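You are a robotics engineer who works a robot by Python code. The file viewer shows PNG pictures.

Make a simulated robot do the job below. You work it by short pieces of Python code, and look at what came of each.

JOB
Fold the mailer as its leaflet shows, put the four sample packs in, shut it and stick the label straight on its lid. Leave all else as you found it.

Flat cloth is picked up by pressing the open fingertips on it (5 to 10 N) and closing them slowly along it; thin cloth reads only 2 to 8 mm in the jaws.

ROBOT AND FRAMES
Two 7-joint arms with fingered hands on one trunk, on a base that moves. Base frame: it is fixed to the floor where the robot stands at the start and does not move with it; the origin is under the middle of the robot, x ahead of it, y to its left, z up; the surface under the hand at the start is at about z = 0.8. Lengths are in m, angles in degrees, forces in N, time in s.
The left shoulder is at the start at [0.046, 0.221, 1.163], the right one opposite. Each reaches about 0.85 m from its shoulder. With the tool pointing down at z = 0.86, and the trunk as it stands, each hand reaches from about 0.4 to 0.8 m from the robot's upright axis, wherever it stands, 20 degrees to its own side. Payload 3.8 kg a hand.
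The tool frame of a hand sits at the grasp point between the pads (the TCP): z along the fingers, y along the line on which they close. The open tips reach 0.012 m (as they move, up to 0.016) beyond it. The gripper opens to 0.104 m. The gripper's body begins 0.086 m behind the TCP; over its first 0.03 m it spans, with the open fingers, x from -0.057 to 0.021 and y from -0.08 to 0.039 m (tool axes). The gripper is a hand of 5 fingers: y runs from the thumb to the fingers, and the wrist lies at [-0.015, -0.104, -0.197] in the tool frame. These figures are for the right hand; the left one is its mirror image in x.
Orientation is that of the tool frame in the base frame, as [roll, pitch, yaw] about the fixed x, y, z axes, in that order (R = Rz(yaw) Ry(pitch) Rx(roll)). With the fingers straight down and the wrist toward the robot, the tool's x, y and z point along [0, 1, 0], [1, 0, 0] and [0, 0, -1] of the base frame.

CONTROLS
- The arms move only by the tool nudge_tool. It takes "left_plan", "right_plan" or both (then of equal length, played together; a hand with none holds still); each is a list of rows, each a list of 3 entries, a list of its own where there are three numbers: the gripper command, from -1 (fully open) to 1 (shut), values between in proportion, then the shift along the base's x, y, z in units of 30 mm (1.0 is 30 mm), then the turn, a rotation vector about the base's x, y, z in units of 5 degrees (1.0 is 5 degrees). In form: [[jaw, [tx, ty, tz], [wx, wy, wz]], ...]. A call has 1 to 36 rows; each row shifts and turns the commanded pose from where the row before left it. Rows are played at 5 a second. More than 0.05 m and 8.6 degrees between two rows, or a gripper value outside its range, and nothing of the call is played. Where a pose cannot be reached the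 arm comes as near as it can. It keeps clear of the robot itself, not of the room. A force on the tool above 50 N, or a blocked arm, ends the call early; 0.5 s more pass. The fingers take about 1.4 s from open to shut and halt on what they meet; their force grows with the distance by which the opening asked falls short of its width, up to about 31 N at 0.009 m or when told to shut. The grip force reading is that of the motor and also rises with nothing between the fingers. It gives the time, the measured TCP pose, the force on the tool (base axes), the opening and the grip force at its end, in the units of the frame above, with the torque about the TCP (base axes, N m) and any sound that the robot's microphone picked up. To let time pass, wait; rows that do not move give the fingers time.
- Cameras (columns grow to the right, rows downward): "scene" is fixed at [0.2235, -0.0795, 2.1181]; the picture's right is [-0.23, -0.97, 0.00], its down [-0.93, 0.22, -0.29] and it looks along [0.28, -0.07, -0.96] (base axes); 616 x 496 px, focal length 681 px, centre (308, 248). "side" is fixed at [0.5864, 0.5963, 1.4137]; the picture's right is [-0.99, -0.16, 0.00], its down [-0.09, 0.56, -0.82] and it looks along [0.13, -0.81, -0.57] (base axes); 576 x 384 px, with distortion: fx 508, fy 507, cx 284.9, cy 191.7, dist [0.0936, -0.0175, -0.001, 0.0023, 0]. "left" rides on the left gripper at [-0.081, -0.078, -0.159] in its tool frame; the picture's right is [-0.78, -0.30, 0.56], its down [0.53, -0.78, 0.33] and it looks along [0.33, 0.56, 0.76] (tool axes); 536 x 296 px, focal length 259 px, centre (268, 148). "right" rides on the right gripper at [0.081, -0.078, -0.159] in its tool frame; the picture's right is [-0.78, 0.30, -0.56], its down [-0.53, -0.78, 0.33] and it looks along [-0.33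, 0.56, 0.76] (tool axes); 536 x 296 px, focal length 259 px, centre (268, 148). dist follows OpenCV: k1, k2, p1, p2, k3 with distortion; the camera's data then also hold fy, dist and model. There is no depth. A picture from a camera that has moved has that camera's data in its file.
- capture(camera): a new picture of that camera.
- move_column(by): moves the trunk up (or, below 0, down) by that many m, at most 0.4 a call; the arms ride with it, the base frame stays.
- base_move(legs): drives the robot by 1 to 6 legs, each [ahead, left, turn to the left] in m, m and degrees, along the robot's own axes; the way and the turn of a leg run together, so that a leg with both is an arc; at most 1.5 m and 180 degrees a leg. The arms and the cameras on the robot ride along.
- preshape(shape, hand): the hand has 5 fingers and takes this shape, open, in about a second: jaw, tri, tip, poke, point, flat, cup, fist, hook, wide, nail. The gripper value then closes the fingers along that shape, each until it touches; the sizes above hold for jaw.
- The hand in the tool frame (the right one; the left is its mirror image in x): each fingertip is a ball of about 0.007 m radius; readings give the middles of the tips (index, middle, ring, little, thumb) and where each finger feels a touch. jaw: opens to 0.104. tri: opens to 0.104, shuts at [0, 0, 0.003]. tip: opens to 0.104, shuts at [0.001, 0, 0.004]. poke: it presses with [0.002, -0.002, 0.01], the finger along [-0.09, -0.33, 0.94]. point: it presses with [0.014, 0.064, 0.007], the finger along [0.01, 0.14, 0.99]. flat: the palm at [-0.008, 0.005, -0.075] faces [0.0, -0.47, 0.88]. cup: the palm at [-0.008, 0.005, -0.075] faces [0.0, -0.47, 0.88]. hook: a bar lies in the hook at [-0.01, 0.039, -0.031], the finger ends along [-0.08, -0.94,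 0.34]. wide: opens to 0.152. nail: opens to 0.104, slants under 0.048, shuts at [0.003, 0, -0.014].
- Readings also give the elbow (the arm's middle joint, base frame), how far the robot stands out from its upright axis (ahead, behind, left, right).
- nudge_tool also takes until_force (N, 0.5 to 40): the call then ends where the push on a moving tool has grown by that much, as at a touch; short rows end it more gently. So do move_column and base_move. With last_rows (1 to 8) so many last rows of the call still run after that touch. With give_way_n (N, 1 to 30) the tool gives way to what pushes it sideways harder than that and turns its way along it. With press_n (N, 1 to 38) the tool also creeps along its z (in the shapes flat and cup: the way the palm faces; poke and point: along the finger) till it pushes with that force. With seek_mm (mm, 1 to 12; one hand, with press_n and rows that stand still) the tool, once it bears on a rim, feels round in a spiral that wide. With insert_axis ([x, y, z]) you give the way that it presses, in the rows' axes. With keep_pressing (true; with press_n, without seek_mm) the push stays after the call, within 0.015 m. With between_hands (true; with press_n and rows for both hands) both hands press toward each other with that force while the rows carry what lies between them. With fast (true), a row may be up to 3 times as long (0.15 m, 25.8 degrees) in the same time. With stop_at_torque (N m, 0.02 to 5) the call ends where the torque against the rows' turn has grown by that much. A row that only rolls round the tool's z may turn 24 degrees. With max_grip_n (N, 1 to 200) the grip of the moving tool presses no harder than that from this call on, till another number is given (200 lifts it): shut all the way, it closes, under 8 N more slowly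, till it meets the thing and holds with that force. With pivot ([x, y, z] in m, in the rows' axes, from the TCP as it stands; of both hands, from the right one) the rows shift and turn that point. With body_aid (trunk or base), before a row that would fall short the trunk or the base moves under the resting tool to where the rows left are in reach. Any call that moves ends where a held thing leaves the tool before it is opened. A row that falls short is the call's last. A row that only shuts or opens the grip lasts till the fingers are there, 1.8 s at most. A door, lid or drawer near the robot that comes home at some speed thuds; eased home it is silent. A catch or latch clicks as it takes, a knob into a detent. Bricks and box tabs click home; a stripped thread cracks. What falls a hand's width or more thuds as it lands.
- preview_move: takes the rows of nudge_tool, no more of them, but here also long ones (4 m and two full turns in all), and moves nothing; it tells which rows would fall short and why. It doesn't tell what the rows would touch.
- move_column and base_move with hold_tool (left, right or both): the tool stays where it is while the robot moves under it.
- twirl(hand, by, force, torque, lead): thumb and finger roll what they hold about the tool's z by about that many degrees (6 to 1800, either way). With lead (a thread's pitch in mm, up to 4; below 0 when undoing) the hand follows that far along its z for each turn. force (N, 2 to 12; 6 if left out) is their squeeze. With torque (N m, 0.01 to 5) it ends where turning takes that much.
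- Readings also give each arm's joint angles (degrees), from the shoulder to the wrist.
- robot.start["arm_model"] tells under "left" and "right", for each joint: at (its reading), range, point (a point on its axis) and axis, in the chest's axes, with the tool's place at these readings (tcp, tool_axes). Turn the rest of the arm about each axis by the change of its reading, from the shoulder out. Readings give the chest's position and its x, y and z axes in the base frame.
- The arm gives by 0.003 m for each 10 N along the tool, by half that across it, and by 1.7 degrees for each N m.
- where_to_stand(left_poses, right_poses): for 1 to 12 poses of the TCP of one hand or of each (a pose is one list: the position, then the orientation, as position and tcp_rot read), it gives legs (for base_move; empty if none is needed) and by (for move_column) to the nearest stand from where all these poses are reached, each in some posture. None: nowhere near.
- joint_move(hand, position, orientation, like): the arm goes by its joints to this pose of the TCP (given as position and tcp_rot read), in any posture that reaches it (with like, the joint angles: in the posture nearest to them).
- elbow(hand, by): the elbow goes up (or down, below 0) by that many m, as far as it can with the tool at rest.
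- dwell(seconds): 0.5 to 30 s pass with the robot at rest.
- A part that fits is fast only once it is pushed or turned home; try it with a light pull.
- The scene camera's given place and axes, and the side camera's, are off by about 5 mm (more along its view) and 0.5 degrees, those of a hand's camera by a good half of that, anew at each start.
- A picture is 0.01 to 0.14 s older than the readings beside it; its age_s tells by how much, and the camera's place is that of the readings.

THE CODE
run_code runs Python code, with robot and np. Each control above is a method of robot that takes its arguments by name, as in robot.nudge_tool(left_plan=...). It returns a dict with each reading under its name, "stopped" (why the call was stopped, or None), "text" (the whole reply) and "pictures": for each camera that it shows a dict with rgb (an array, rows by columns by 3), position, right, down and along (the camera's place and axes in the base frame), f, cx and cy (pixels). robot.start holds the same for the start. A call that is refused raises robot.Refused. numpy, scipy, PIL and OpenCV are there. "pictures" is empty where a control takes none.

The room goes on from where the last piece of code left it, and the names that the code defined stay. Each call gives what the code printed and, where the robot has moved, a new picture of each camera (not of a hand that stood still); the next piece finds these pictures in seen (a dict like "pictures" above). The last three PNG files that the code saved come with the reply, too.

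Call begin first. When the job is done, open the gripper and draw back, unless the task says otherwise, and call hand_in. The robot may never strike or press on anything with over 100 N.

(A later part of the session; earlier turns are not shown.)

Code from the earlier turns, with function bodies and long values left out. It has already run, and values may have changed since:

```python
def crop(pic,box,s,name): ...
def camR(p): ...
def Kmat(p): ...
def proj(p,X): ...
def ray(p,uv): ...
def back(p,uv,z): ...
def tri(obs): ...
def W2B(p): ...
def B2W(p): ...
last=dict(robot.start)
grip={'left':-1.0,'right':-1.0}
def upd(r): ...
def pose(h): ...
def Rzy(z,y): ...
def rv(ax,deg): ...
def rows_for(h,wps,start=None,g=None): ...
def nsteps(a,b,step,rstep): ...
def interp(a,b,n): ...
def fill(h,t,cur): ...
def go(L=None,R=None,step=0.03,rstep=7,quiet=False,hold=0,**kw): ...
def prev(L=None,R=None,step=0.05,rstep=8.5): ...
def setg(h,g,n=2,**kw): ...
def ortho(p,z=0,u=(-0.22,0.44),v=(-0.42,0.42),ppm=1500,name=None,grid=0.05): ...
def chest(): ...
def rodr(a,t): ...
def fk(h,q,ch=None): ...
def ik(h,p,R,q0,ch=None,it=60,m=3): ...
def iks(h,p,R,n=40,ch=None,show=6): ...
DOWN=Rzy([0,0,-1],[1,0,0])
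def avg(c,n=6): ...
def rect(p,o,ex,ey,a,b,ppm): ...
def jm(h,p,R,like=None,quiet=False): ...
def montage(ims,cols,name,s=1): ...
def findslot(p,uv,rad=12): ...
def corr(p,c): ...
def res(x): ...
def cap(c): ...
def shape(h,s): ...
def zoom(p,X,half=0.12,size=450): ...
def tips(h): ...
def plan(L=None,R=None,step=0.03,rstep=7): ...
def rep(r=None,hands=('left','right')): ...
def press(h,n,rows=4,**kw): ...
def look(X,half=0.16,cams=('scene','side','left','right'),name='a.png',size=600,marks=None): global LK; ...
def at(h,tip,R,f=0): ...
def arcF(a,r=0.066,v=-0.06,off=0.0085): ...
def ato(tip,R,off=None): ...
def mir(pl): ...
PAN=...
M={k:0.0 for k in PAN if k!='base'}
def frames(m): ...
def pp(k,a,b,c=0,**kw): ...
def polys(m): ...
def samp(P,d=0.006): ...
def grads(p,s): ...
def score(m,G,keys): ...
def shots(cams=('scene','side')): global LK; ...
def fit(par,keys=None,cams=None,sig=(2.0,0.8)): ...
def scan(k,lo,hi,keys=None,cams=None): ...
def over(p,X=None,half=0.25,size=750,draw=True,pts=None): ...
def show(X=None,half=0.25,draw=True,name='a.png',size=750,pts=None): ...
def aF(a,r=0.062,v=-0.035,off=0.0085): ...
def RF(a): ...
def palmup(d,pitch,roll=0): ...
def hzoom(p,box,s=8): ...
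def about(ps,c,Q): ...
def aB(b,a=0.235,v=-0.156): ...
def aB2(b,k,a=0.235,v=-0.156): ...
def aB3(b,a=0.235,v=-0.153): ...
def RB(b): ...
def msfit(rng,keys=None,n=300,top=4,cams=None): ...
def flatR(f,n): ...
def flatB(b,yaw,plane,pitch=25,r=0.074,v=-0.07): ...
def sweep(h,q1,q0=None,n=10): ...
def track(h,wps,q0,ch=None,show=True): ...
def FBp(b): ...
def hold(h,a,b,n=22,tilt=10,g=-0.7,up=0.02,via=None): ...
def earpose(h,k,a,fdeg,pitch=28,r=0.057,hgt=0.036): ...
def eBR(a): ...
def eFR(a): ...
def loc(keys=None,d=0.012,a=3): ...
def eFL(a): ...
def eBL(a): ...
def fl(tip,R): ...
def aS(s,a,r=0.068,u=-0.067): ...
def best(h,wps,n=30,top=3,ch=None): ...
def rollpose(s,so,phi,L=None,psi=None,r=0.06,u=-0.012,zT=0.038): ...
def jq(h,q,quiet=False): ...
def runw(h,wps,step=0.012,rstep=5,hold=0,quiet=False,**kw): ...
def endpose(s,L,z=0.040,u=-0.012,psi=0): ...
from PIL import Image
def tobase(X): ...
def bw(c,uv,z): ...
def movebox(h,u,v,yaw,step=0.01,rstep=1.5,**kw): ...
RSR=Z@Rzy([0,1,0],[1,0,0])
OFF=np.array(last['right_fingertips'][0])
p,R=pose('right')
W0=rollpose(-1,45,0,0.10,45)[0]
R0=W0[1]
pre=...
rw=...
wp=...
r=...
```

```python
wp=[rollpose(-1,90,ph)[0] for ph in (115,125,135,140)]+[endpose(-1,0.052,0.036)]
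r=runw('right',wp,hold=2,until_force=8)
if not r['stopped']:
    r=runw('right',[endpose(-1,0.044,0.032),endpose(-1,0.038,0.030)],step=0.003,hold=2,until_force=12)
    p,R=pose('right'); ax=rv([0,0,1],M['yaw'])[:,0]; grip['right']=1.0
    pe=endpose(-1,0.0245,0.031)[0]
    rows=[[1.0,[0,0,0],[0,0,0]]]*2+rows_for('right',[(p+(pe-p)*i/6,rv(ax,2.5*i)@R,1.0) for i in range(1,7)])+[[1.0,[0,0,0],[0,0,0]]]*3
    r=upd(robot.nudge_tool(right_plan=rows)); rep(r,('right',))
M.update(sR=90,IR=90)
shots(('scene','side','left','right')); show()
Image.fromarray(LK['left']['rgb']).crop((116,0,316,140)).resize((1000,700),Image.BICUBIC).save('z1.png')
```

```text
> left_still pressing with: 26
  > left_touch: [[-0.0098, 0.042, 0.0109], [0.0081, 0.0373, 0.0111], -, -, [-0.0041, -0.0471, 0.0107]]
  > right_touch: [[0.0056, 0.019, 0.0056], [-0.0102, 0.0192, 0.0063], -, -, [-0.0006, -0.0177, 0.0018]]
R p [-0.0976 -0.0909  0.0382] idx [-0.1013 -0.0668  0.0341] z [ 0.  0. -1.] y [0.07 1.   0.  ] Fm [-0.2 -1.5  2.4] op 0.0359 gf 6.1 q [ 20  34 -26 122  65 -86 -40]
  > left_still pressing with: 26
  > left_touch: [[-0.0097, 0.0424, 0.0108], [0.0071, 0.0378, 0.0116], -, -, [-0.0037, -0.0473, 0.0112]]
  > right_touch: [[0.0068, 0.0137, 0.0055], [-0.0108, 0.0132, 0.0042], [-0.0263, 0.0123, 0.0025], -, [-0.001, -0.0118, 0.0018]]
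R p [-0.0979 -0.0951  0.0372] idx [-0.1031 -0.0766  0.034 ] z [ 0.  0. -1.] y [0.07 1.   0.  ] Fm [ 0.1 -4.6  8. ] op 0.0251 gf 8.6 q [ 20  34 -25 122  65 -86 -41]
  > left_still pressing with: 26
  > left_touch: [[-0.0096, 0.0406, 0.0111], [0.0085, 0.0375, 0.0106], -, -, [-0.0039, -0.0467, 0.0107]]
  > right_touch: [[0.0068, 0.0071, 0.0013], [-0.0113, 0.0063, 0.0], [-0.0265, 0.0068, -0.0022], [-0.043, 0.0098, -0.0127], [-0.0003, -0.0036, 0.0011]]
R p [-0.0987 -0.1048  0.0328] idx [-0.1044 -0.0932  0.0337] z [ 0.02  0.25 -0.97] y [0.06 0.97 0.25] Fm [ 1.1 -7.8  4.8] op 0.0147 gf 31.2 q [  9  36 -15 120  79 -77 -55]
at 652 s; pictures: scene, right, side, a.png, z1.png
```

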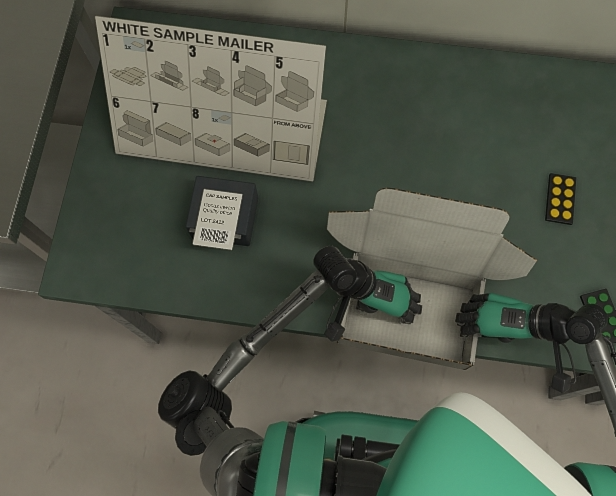

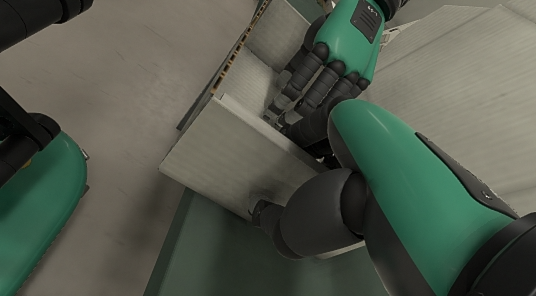

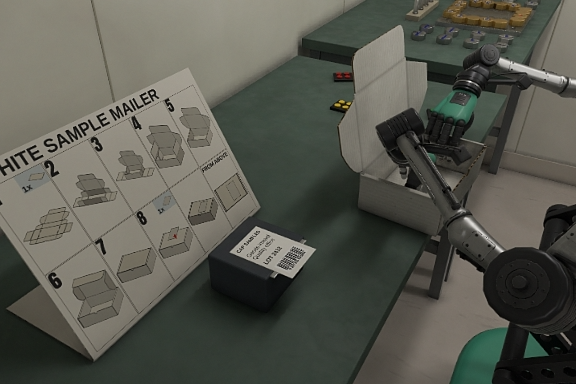

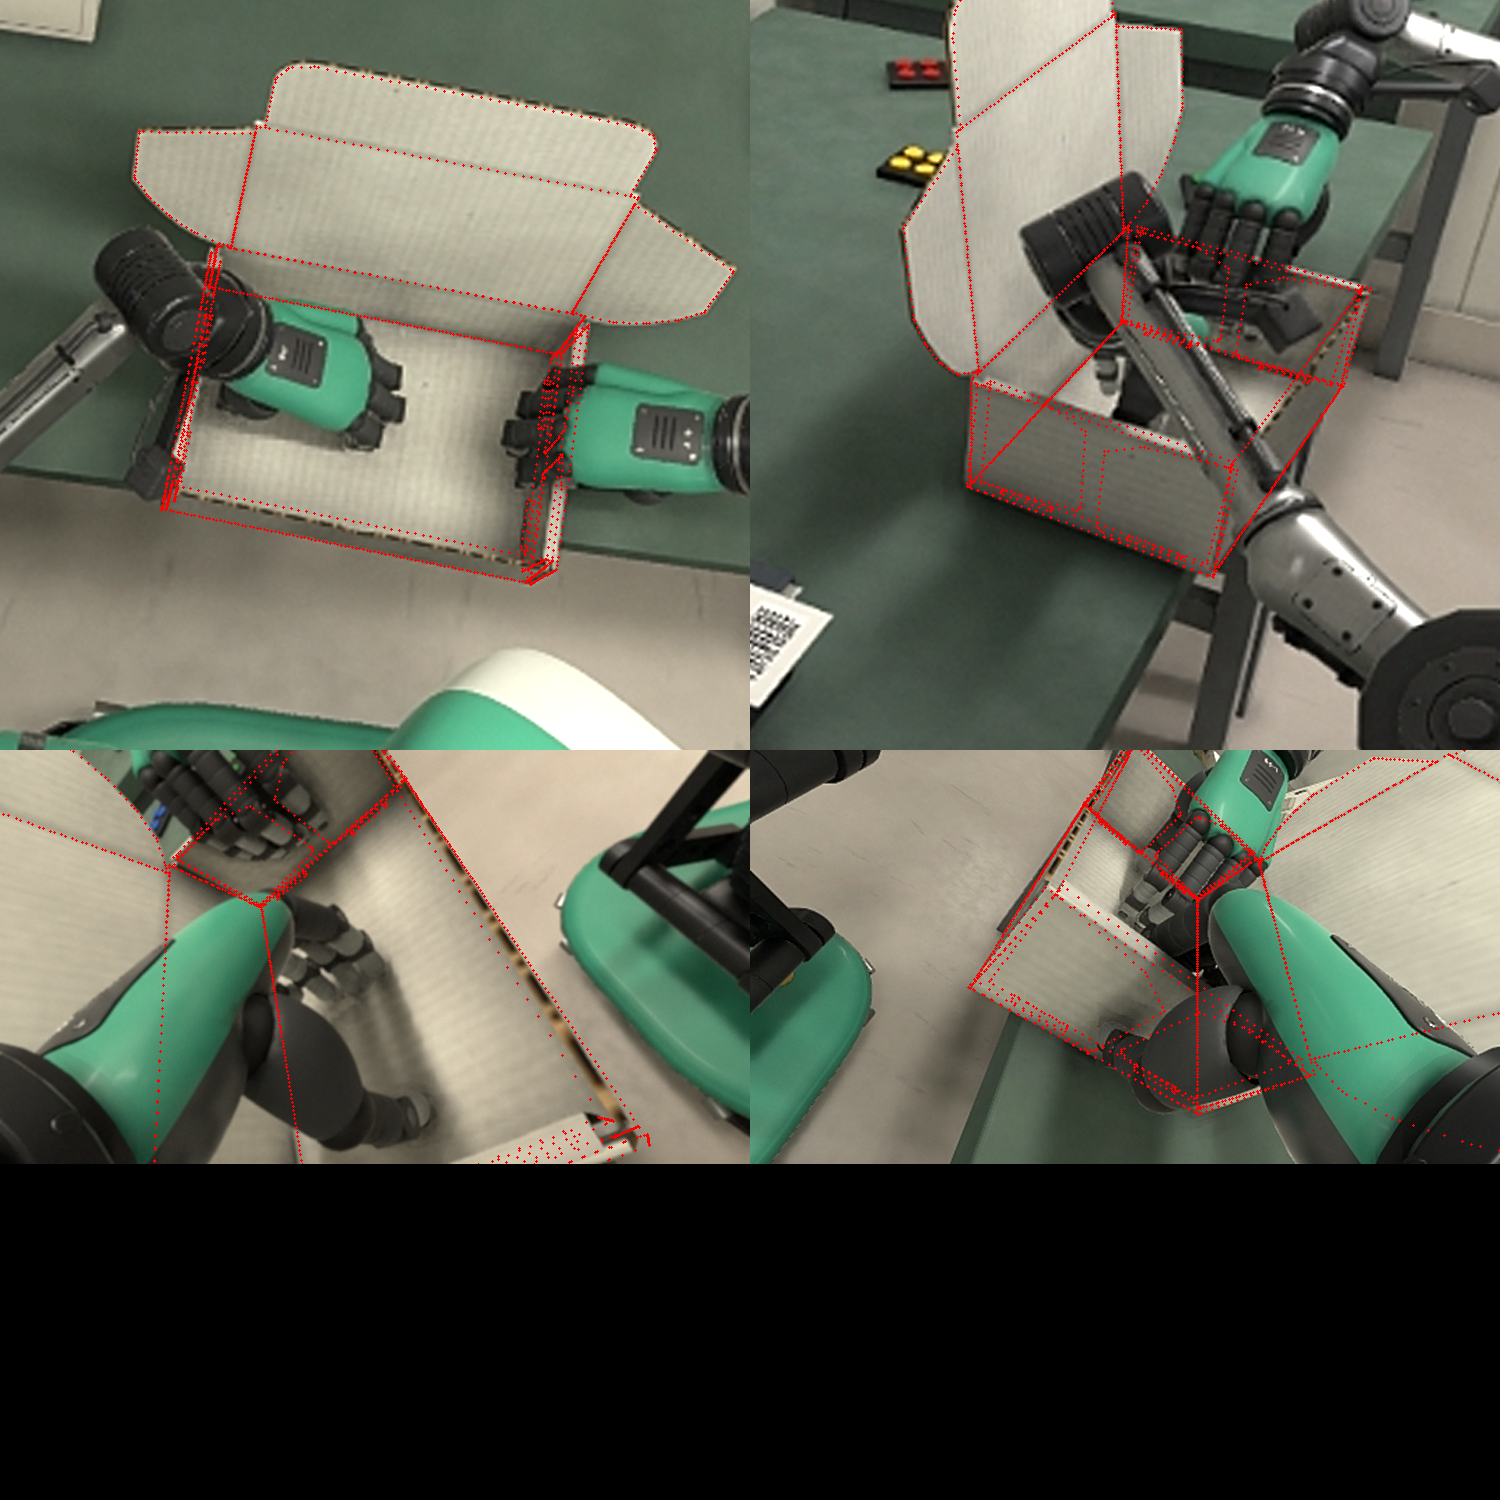

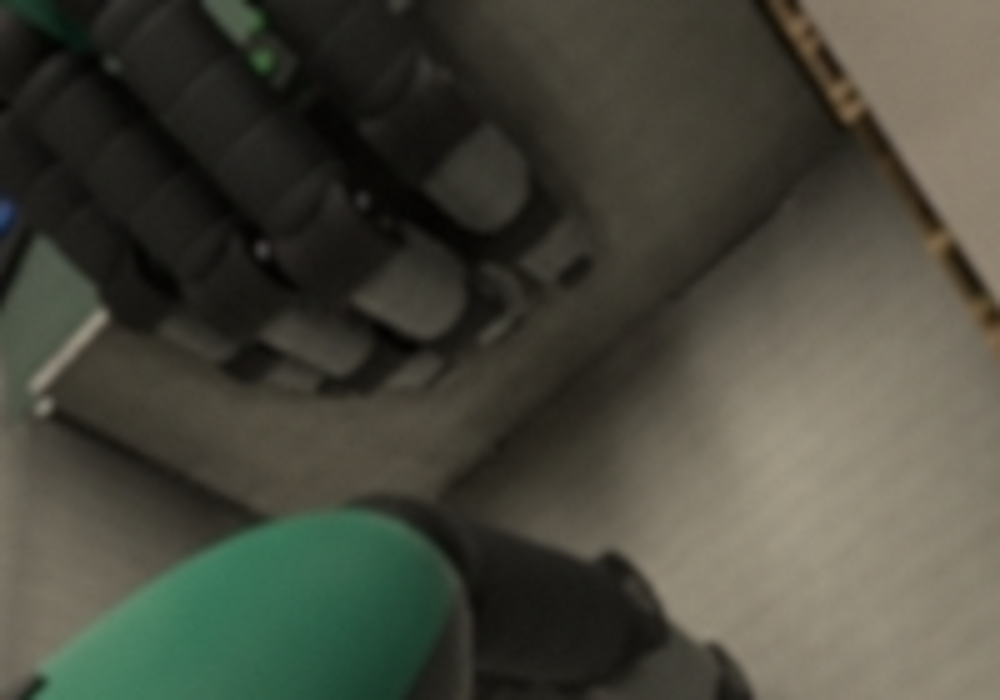

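```python
p,R=pose('right')
rows=rows_for('right',[(p+np.array([0,-0.0025,0.002])*i/3,rv(ax,1.5*i)@R,1.0) for i in range(1,4)])+[[1.0,[0,0,0],[0,0,0]]]*4
r=upd(robot.nudge_tool(right_plan=rows)); rep(r,('right',))
shots(('left',))
Image.fromarray(LK['left']['rgb']).crop((116,0,316,140)).resize((1000,700),Image.BICUBIC).save('z1.png')
```

```text
> left_still pressing with: 26
  > left_touch: [[-0.0097, 0.0421, 0.0111], [0.0074, 0.0385, 0.0105], -, -, [-0.0041, -0.0471, 0.0122]]
  > right_touch: [[0.0068, 0.0065, 0.0014], [-0.0101, 0.0067, -0.0003], [-0.0277, 0.008, -0.0017], [-0.0426, 0.0111, -0.0127], [-0.0006, -0.0028, 0.0011]]
R p [-0.0988 -0.1051  0.0331] idx [-0.1047 -0.0936  0.0348] z [ 0.02  0.32 -0.95] y [0.05 0.95 0.32] Fm [ 1.8 -2.4  1.7] op 0.0142 gf 30.9 q [  8  35 -13 118  83 -76 -59]
at 653 s; pictures: scene, right, side, z1.png
```

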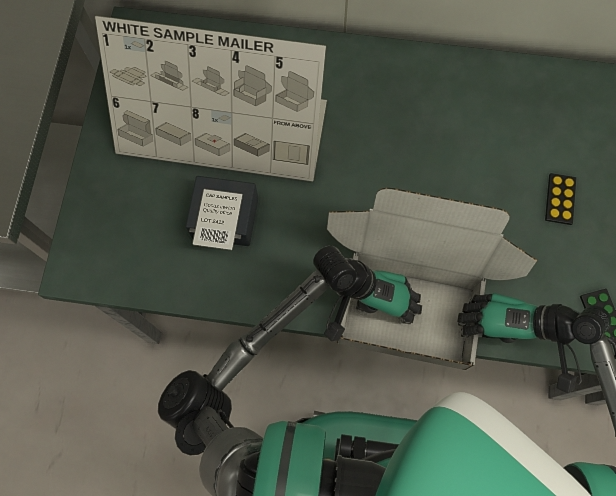

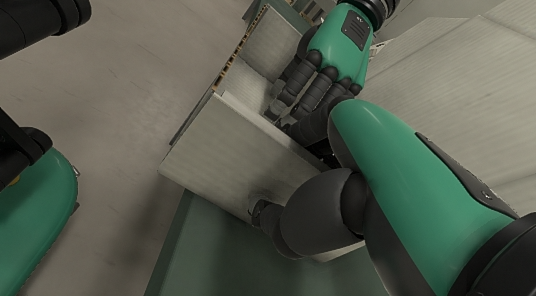

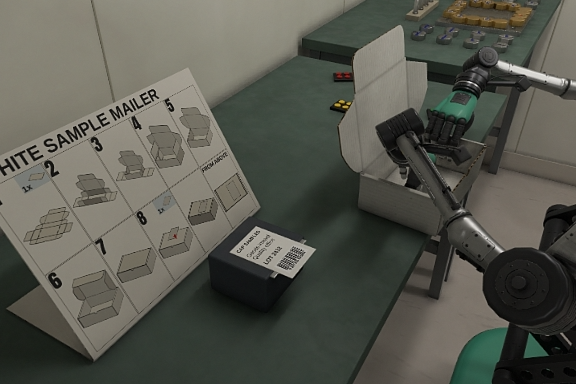

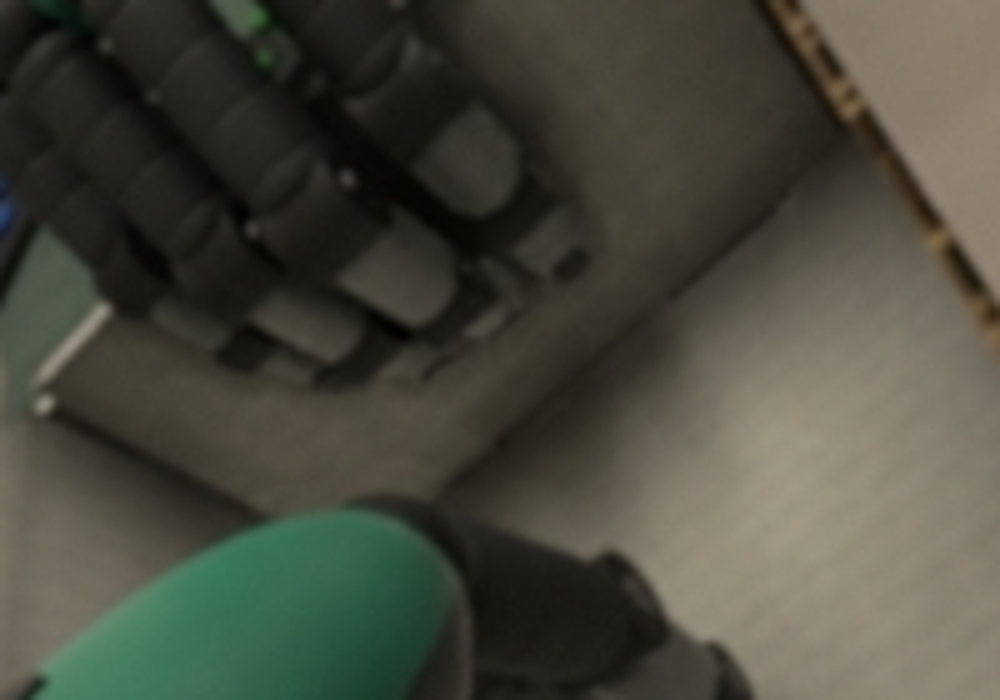

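```python
p,R=pose('right')
rows=rows_for('right',[(p+np.array([0,-0.0012,0.0005])*i/8,rv(ax,-2.6*i)@R,1.0) for i in range(1,9)])+[[1.0,[0,0,0],[0,0,0]]]*4
r=upd(robot.nudge_tool(right_plan=rows)); rep(r,('right',))
shots(('left',))
Image.fromarray(LK['left']['rgb']).crop((116,0,316,140)).resize((1000,700),Image.BICUBIC).save('z1.png')
for px in [(668,300),(785,200)]:
    X=bw(LK['left'],(116+px[0]/5,px[1]/5),0.003); print(px,np.round(tobase(X),4))
print([np.round(tobase(t),4) for t in tips('right')])
```

```text
> left_still pressing with: 26
  > left_touch: [[-0.0097, 0.0411, 0.0105], [0.0082, 0.0377, 0.0107], -, -, [-0.0038, -0.047, 0.0112]]
  > right_touch: [[0.0058, 0.0064, 0.0031], [-0.0098, 0.0054, 0.0019], [-0.0275, 0.0064, -0.0014], -, [0.0, -0.0032, 0.0008]]
R p [-0.0986 -0.1036  0.0342] idx [-0.1038 -0.0937  0.031 ] z [ 0.   -0.02 -1.  ] y [ 0.07  1.   -0.02] Fm [3.8 5.2 1.2] op 0.0102 gf 31.1 q [ 20  36 -25 122  66 -85 -41]
(668, 300) [-0.0232 -0.1187  0.    ]
(785, 200) [-0.0558 -0.1184  0.    ]
[array([-0.0174, -0.1124,  0.028 ]), array([-0.0004, -0.1124,  0.0302]), array([ 0.0151, -0.1112,  0.0333]), array([ 0.0299, -0.1109,  0.0439]), array([-0.0111, -0.1295,  0.0299])]
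at 656 s; pictures: scene, right, side, z1.png
```

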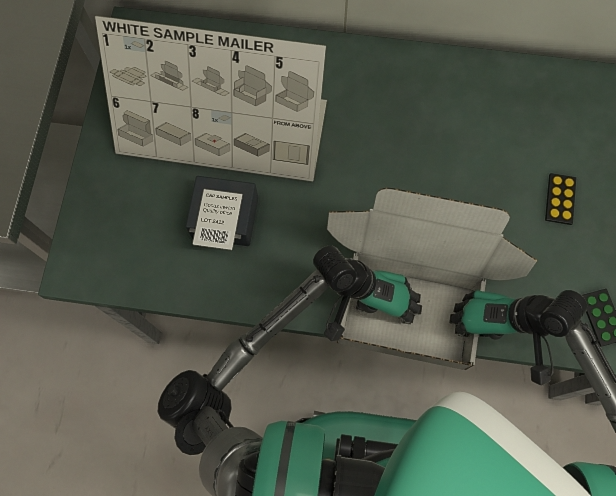

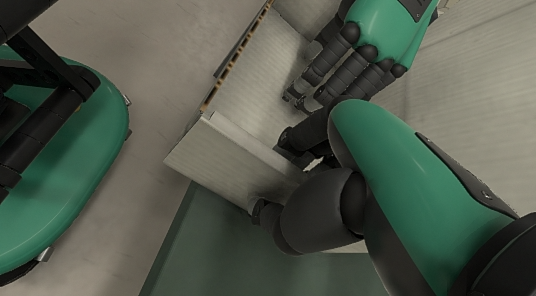

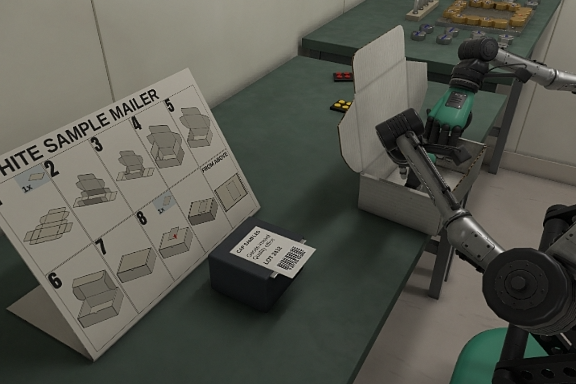

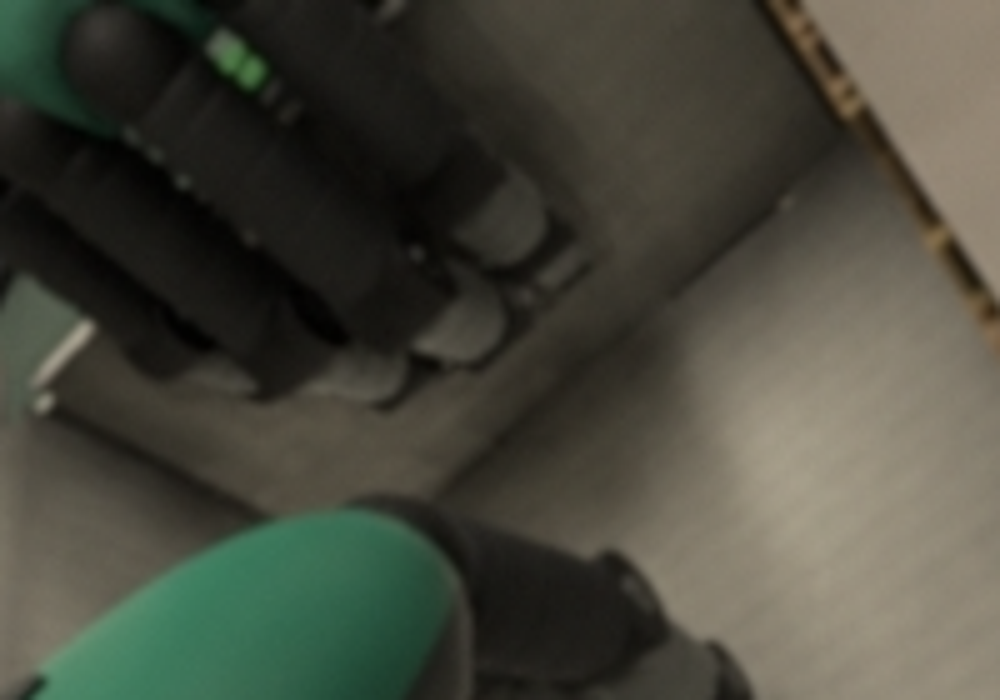

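```python
r=setg('right',0.3,n=5)
shots(('left',))
Image.fromarray(LK['left']['rgb']).crop((116,0,316,140)).resize((1000,700),Image.BICUBIC).save('z1.png')
```

```text
> left_still pressing with: 26
  > left_touch: [[-0.0103, 0.0417, 0.0113], [0.0081, 0.0375, 0.0105], -, -, [-0.0047, -0.0471, 0.0116]]
  > heard: click, click
R p [-0.0995 -0.1032  0.0345] idx [-0.1033 -0.0782  0.0312] z [ 0.   -0.02 -1.  ] y [ 0.07  1.   -0.02] Fm [0.4 0.4 0. ] op 0.0365 gf 0.0 q [ 20  36 -26 122  66 -86 -41]
at 659 s; pictures: scene, right, side, z1.png
```

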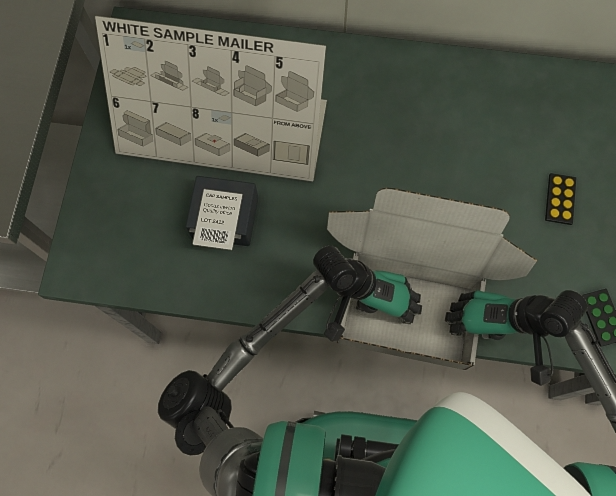

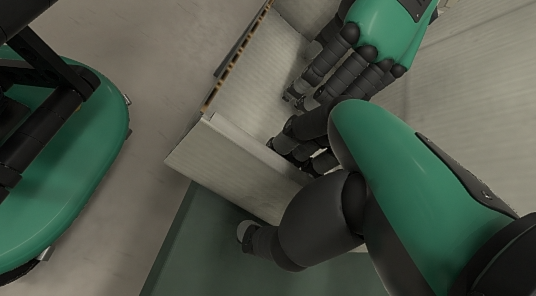

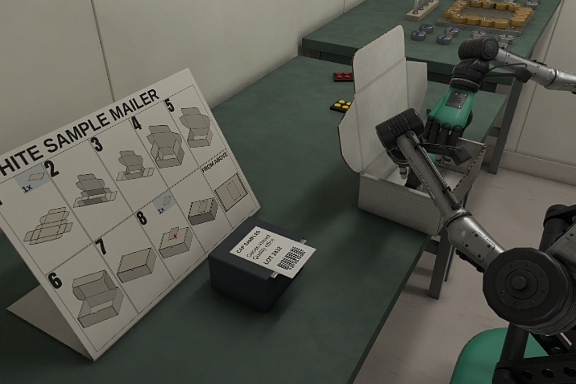

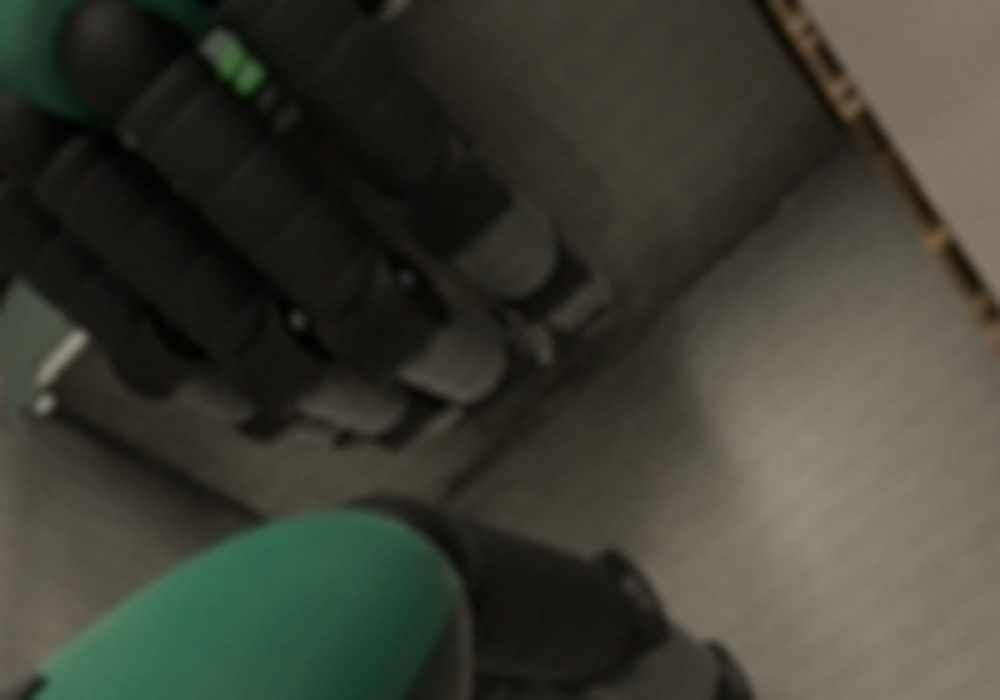

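```python
p,R=pose('left')
go(L=p+[0,0,0.008],quiet=True); go(L=p+[0,0,0.095],quiet=True)
Z=rv([0,0,1],M['yaw']); Rg=Z@Rzy([0,0,-1],[0,-1,0]); grip['left']=0.3
go(L=[(pp('base',-0.012,0.1205,0.105),Rg)],hold=2,quiet=True)
shots(('scene','side')); BX=['lid','T','DL','DR','F','SL','SR','B']
loc(BX,0.004,1)
go(L=[(pp('base',-0.012,0.1205,0.034),Rg)],until_force=5)
show()
print(PAN['DL'],PAN['T'],PAN['lid'])
```

```text
[(np.float64(293.6), {'u': -0.0789, 'v': 0.0193, 'yaw': -4.2}), (np.float64(293.6), {'u': -0.0789, 'v': 0.0193, 'yaw': -4.2}), (np.float64(293.6), {'u': -0.0789, 'v': 0.0193, 'yaw': -4.2})]
L p [-0.0847  0.1413  0.0363] idx [-0.092   0.1162  0.0323] z [-0. -0. -1.] y [-0.06 -1.    0.  ] F [0.7 0.6 0. ] op 0.0349 gf 0.1 q [ 23  47 -24 116  82 -84 -55]
('lid', (0, 0.1125), (1, 0, 0), [(0.304, 0.1125), (0.2815, 0.181), (0.226, 0.181), (0.205, 0.171), (0.185, 0.156), (0.169, 0.138), (0.16, 0.118), (0.159, 0.1125)]) ('lid', (0.3125, 0), (0, -1, 0), [(0.3125, 0.1075), (0.365, 0.1075), (0.379, 0.102), (0.385, 0.088), (0.385, -0.088), (0.379, -0.102), (0.365, -0.1075), (0.3125, -0.1075)]) ('B', (0.157, 0), (0, -1, 0), [(0.157, 0.1125), (0.3125, 0.1125), (0.3125, -0.1125), (0.157, -0.1125)])
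at 666 s; pictures: scene, left, side, a.png
```

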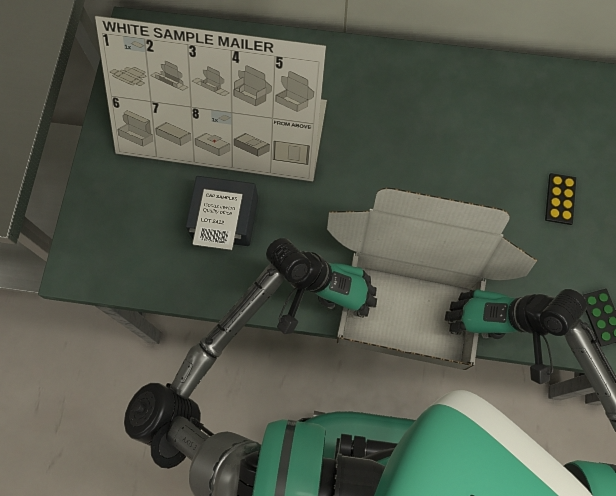

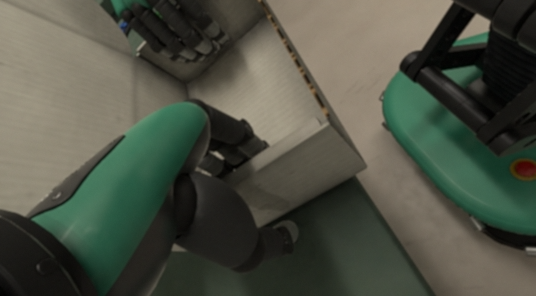

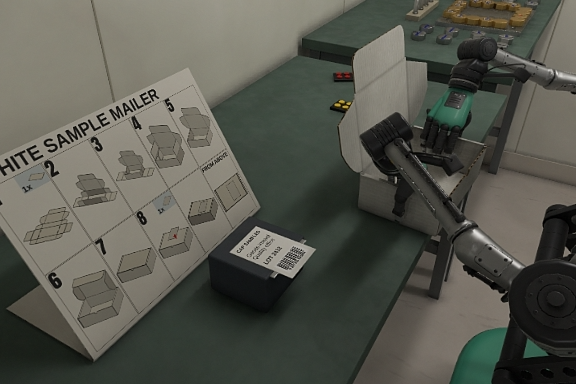

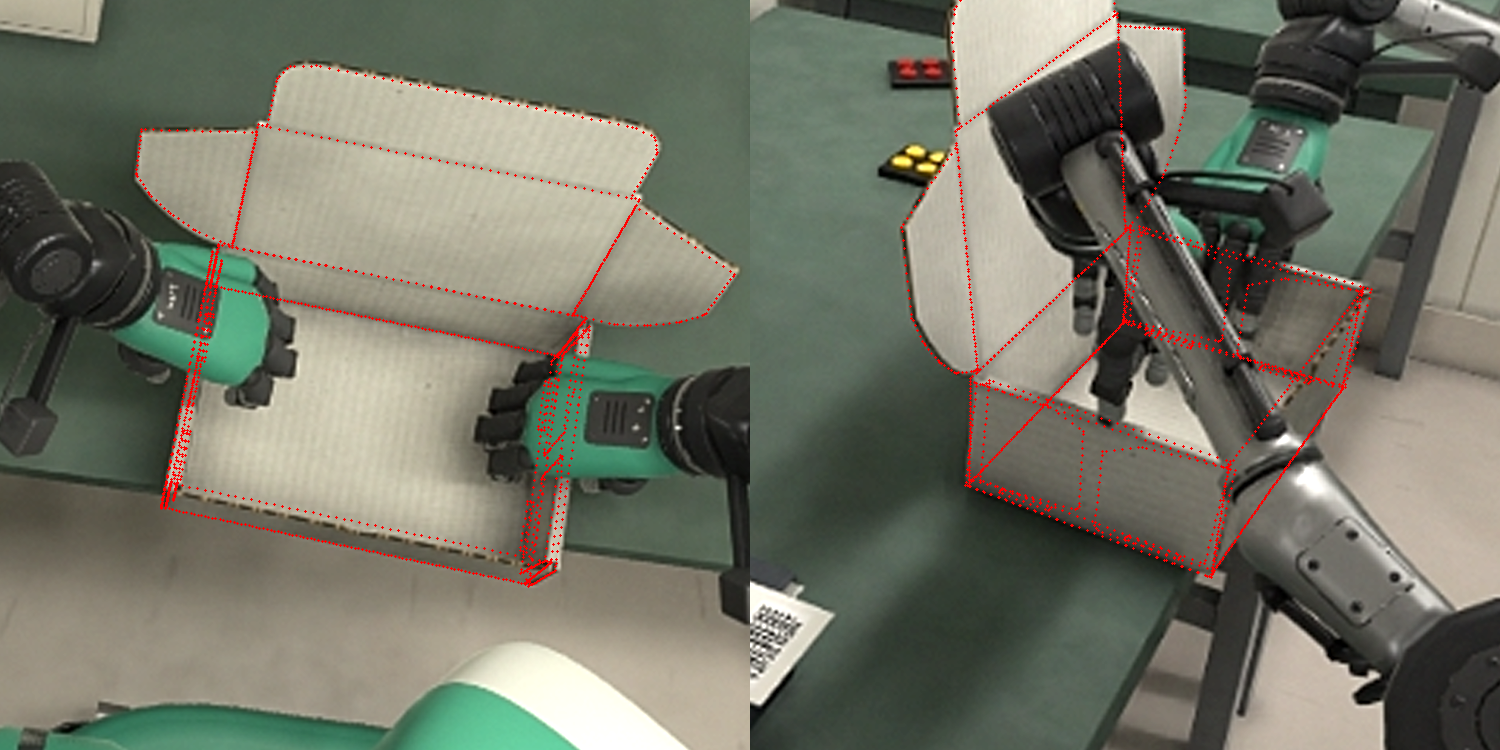

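```python
def both(gL,gR,n=3,**kw):
    grip['left']=gL; grip['right']=gR
    r=upd(robot.nudge_tool(left_plan=[[gL,[0,0,0],[0,0,0]]]*n,right_plan=[[gR,[0,0,0],[0,0,0]]]*n,**kw)); rep(r); return r
def movebox2(u,v,yaw,step=0.01,rstep=1.5,**kw):
    c=np.array([M['u'],M['v'],0]); n=int(max(2,np.ceil(np.hypot(u-M['u'],v-M['v'])/step),np.ceil(abs(yaw-M['yaw'])/rstep))); W={}
    for h in ('left','right'):
        p,R=pose(h); W[h]=[]
        for i in range(1,n+1):
            s=i/n; Q=rv([0,0,1],(yaw-M['yaw'])*s); W[h].append((c+s*(np.array([u,v,0])-c)+Q@(p-c),Q@R))
    r=go(L=W['left'],R=W['right'],hold=2,**kw)
    if not r['stopped']: M.update(u=u,v=v,yaw=yaw)
    return r
both(1.0,1.0,max_grip_n=10)
movebox2(-0.035,0.0,0.0,until_force=12)
both(0.3,0.3,max_grip_n=200)
pl,Rl=pose('left'); pr,Rr=pose('right')
go(L=[pl+[0,0,0.085],pl+[-0.06,0.14,0.13]],R=[pr+[0,0,0.085],pr+[-0.05,-0.16,0.11]])
shots(('scene','side','right')); loc(BX,0.006,2); show()
```

```text
> left_touch: [[-0.0044, 0.0065, 0.0032], [0.0111, 0.0058, 0.0043], [0.028, 0.0062, 0.0001], [0.0435, 0.006, -0.0121], [-0.0005, -0.0038, 0.0023]]
  > right_touch: [[0.0063, 0.0085, 0.0036], [-0.0109, 0.0078, 0.0044], [-0.0263, 0.0077, -0.0007], [-0.0427, 0.0067, -0.012], [-0.0003, -0.0006, 0.0025]]
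L p [-0.0847  0.1411  0.0365] idx [-0.0907  0.1303  0.0339] z [-0.  0. -1.] y [-0.07 -1.   -0.  ] Fm [-0.1 -1.2  0.2] op 0.0073 gf 10.5 q [ 23  47 -24 116  82 -84 -56]
R p [-0.0975 -0.1031  0.0343] idx [-0.1026 -0.0901  0.0294] z [ 0.   -0.02 -1.  ] y [ 0.07  1.   -0.02] Fm [-0.   1.1  0.2] op 0.0064 gf 9.6 q [ 20  36 -26 122  66 -86 -41]
  > left_touch: [[-0.0058, 0.0042, 0.0028], [0.0118, 0.0048, 0.0038], [0.0276, 0.0059, -0.0003], [0.0429, 0.0057, -0.0117], [-0.0004, -0.0038, 0.0033]]
  > right_touch: [[0.0056, 0.0082, 0.0042], [-0.0101, 0.0074, 0.0042], [-0.0279, 0.0073, 0.0001], [-0.0428, 0.0053, -0.0118], [0.0005, -0.002, 0.0027]]
L p [-0.0473  0.12    0.0355] idx [-0.0547  0.1089  0.0326] z [-0.    0.01 -1.  ] y [-0.   -1.   -0.01] Fm [-0.8 -0.5  1.1] op 0.0066 gf 10.1 q [ 30  41 -28 110  78 -84 -52]
R p [-0.0447 -0.1242  0.0342] idx [-0.0509 -0.1117  0.0293] z [ 0.   -0.02 -1.  ] y [-0.01  1.   -0.02] Fm [ 0.5  0.8 -0.1] op 0.0064 gf 10.0 q [ 29  34 -26 110  71 -89 -51]
L p [-0.0471  0.1204  0.0351] idx [-0.052   0.0945  0.0306] z [-0. -0. -1.] y [ 0.01 -1.    0.  ] Fm [-0.1 -0.4  0.2] op 0.0341 gf 0.0 q [ 29  41 -28 110  78 -84 -52]
R p [-0.0475 -0.1247  0.0358] idx [-0.0538 -0.1002  0.0318] z [ 0.   -0.02 -1.  ] y [-0.01  1.   -0.02] Fm [-0.1  0.6  0.1] op 0.0356 gf 0.0 q [ 29  34 -26 110  71 -89 -50]
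L p [-0.1079  0.2608  0.1656] idx [-0.1128  0.2349  0.1611] z [ 0. -0. -1.] y [ 0.01 -1.    0.  ] F [ 0.9  0.4 -0.2] op 0.0341 gf 0.1 q [ 13  60   9 120 103 -98 -55]
R p [-0.0953 -0.2856  0.1442] idx [-0.1016 -0.2611  0.1402] z [ 0.   -0.02 -1.  ] y [-0.01  1.   -0.02] F [-0.6 -0.8  1. ] op 0.0356 gf 0.0 q [ 15  59   5 119 100 -97 -57]
[(np.float64(415.6), {'u': -0.0371, 'v': 0.0006, 'yaw': -0.6}), (np.float64(415.6), {'u': -0.0371, 'v': 0.0006, 'yaw': -0.6}), (np.float64(415.6), {'u': -0.0371, 'v': 0.0006, 'yaw': -0.6})]
at 676 s; pictures: scene, right, left, side, a.png
```

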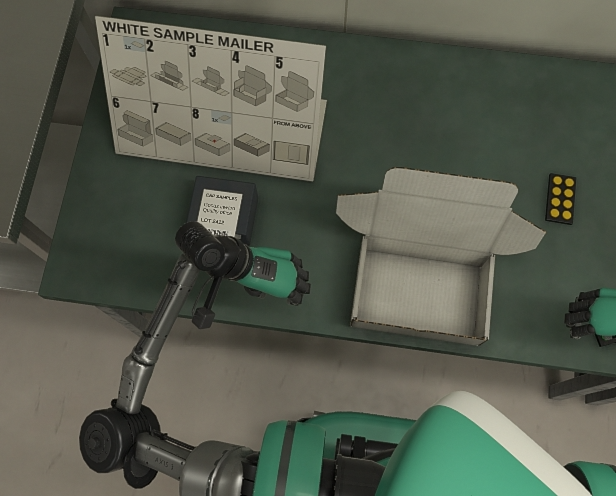

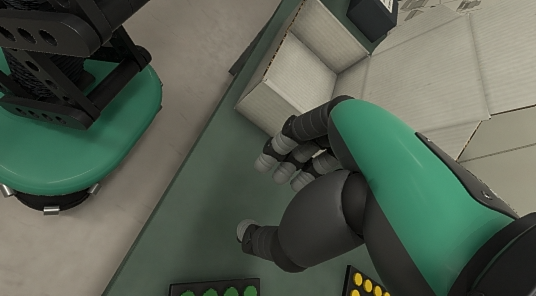

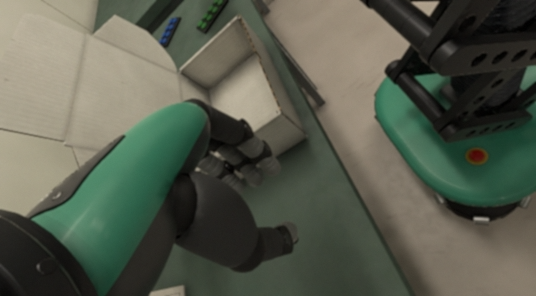

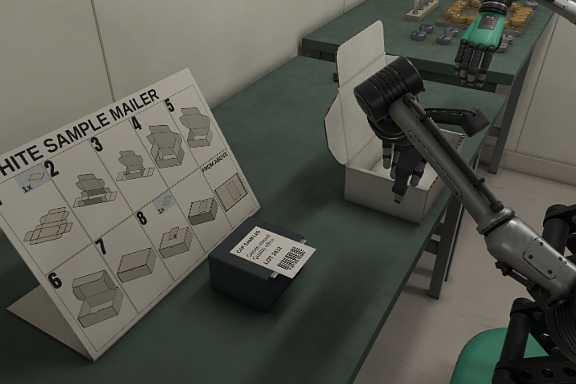

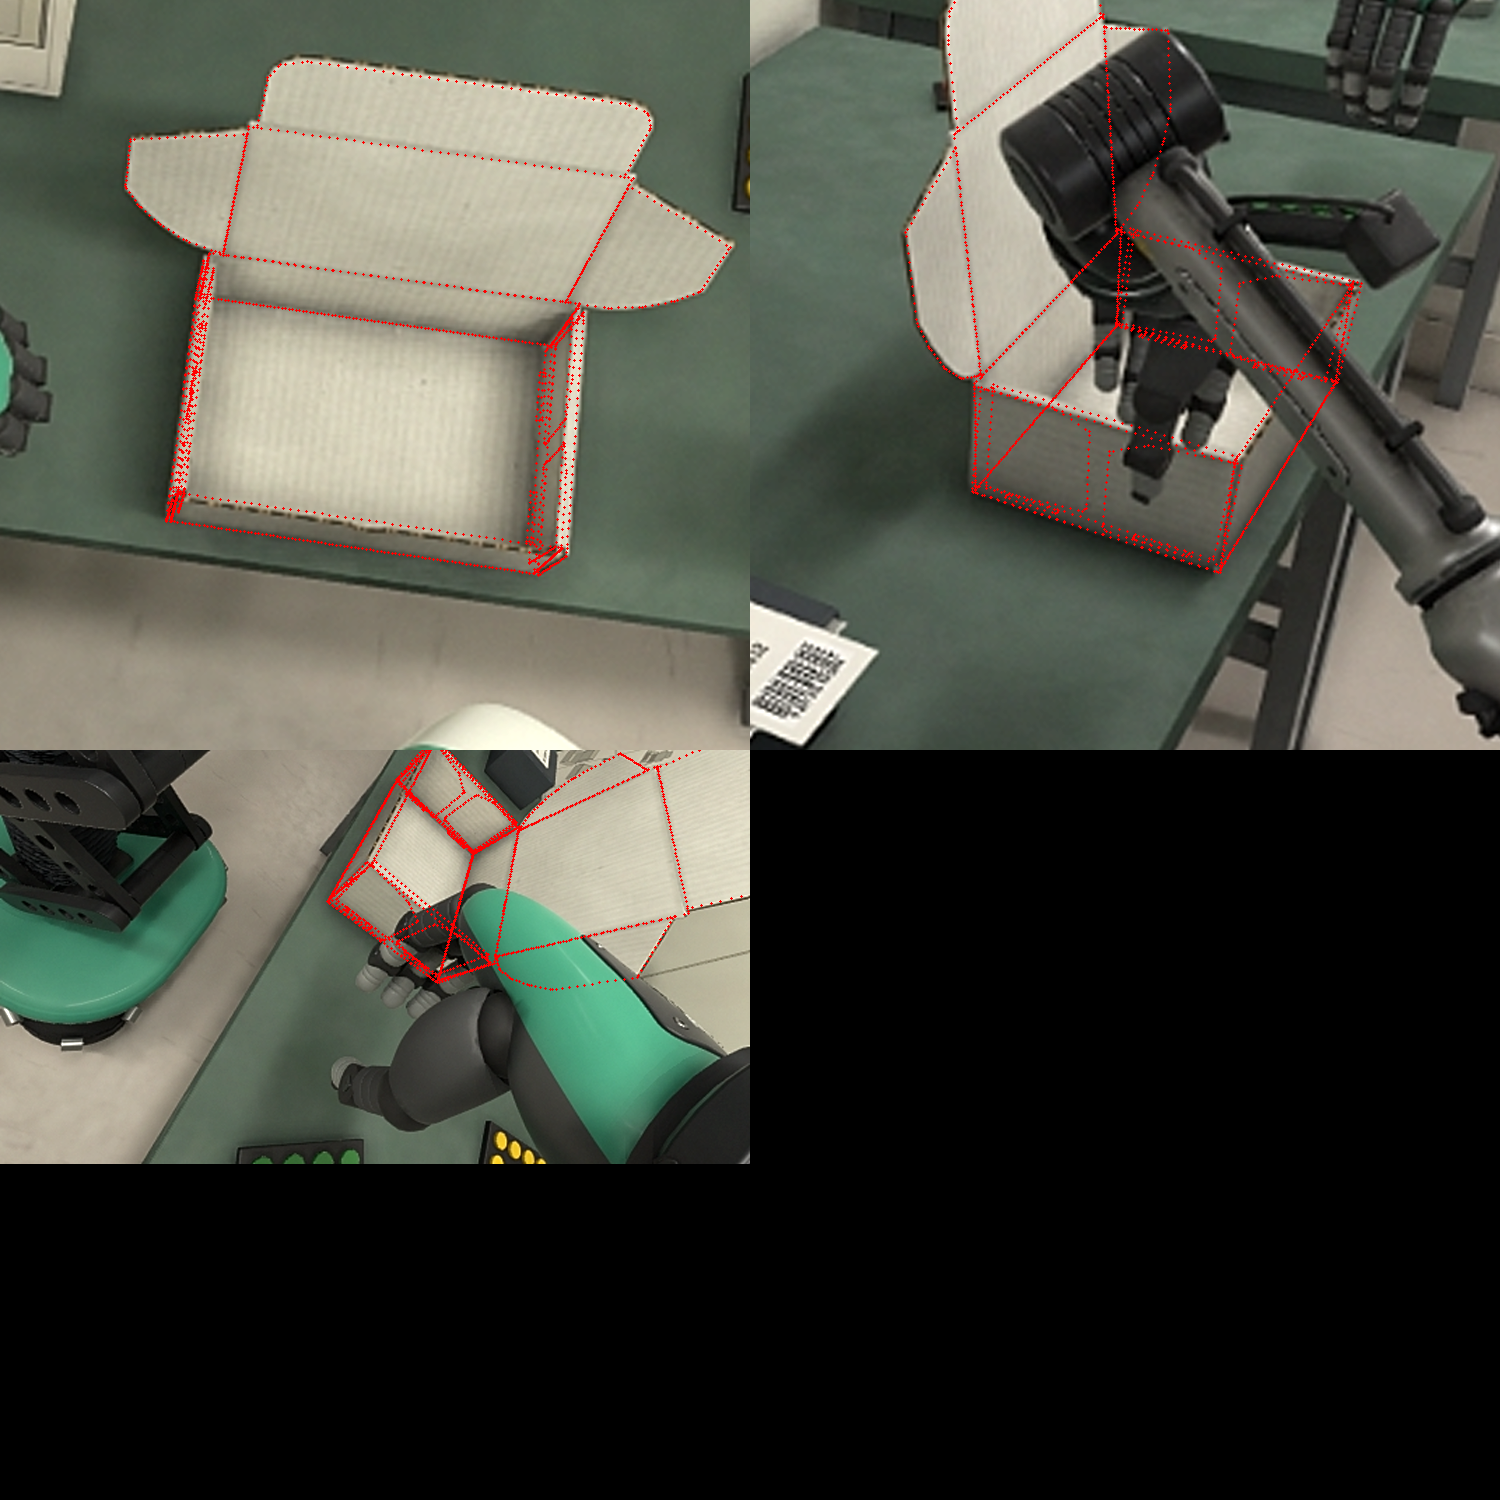

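```python
print(DOWN)
Rv=rv([0,0,1],15)@DOWN
wp=[(np.array([-0.08,-0.43,0.17]),Rv)]
q=track('right',wp,last['right_joint angles'])
pl,Rl=pose('left')
q=track('left',[(np.array([-0.22,0.22,0.13]),Rl)],last['left_joint angles'])
grip['right']=-1.0
go(R=wp,L=(np.array([-0.20,0.22,0.12]),Rl))
V1=shots(('scene','side','right'))
Image.fromarray(LK['right']['rgb']).resize((1608,888),Image.BICUBIC).save('z1.png')
```

```text
[[-0.  1.  0.]
 [ 1.  0.  0.]
 [ 0.  0. -1.]]
[-16  52  46 126  73 -86  -7] err 0.0000 el [-0.46 -0.48  0.2 ]
worst margin 18.0
[-24  55  33 141 103 -92 -55] err 0.0147 el [-0.48  0.46  0.22]
worst margin -14.7
L p [-0.2008  0.2194  0.1207] idx [-0.2057  0.1935  0.1162] z [ 0. -0. -1.] y [ 0.01 -1.    0.  ] F [-0.4  0.8 -0.2] op 0.0341 gf 0.1 q [-14  48  26 141  94 -98 -53]
R p [-0.0828 -0.427   0.1701] idx [-0.028  -0.4061  0.1672] z [ 0.01  0.01 -1.  ] y [0.97 0.25 0.01] F [ 0.5  0.8 -0.2] op 0.0983 gf 0.1 q [-10  47  44 127  70 -90  -8]
at 678 s; pictures: scene, right, left, side, z1.png
```

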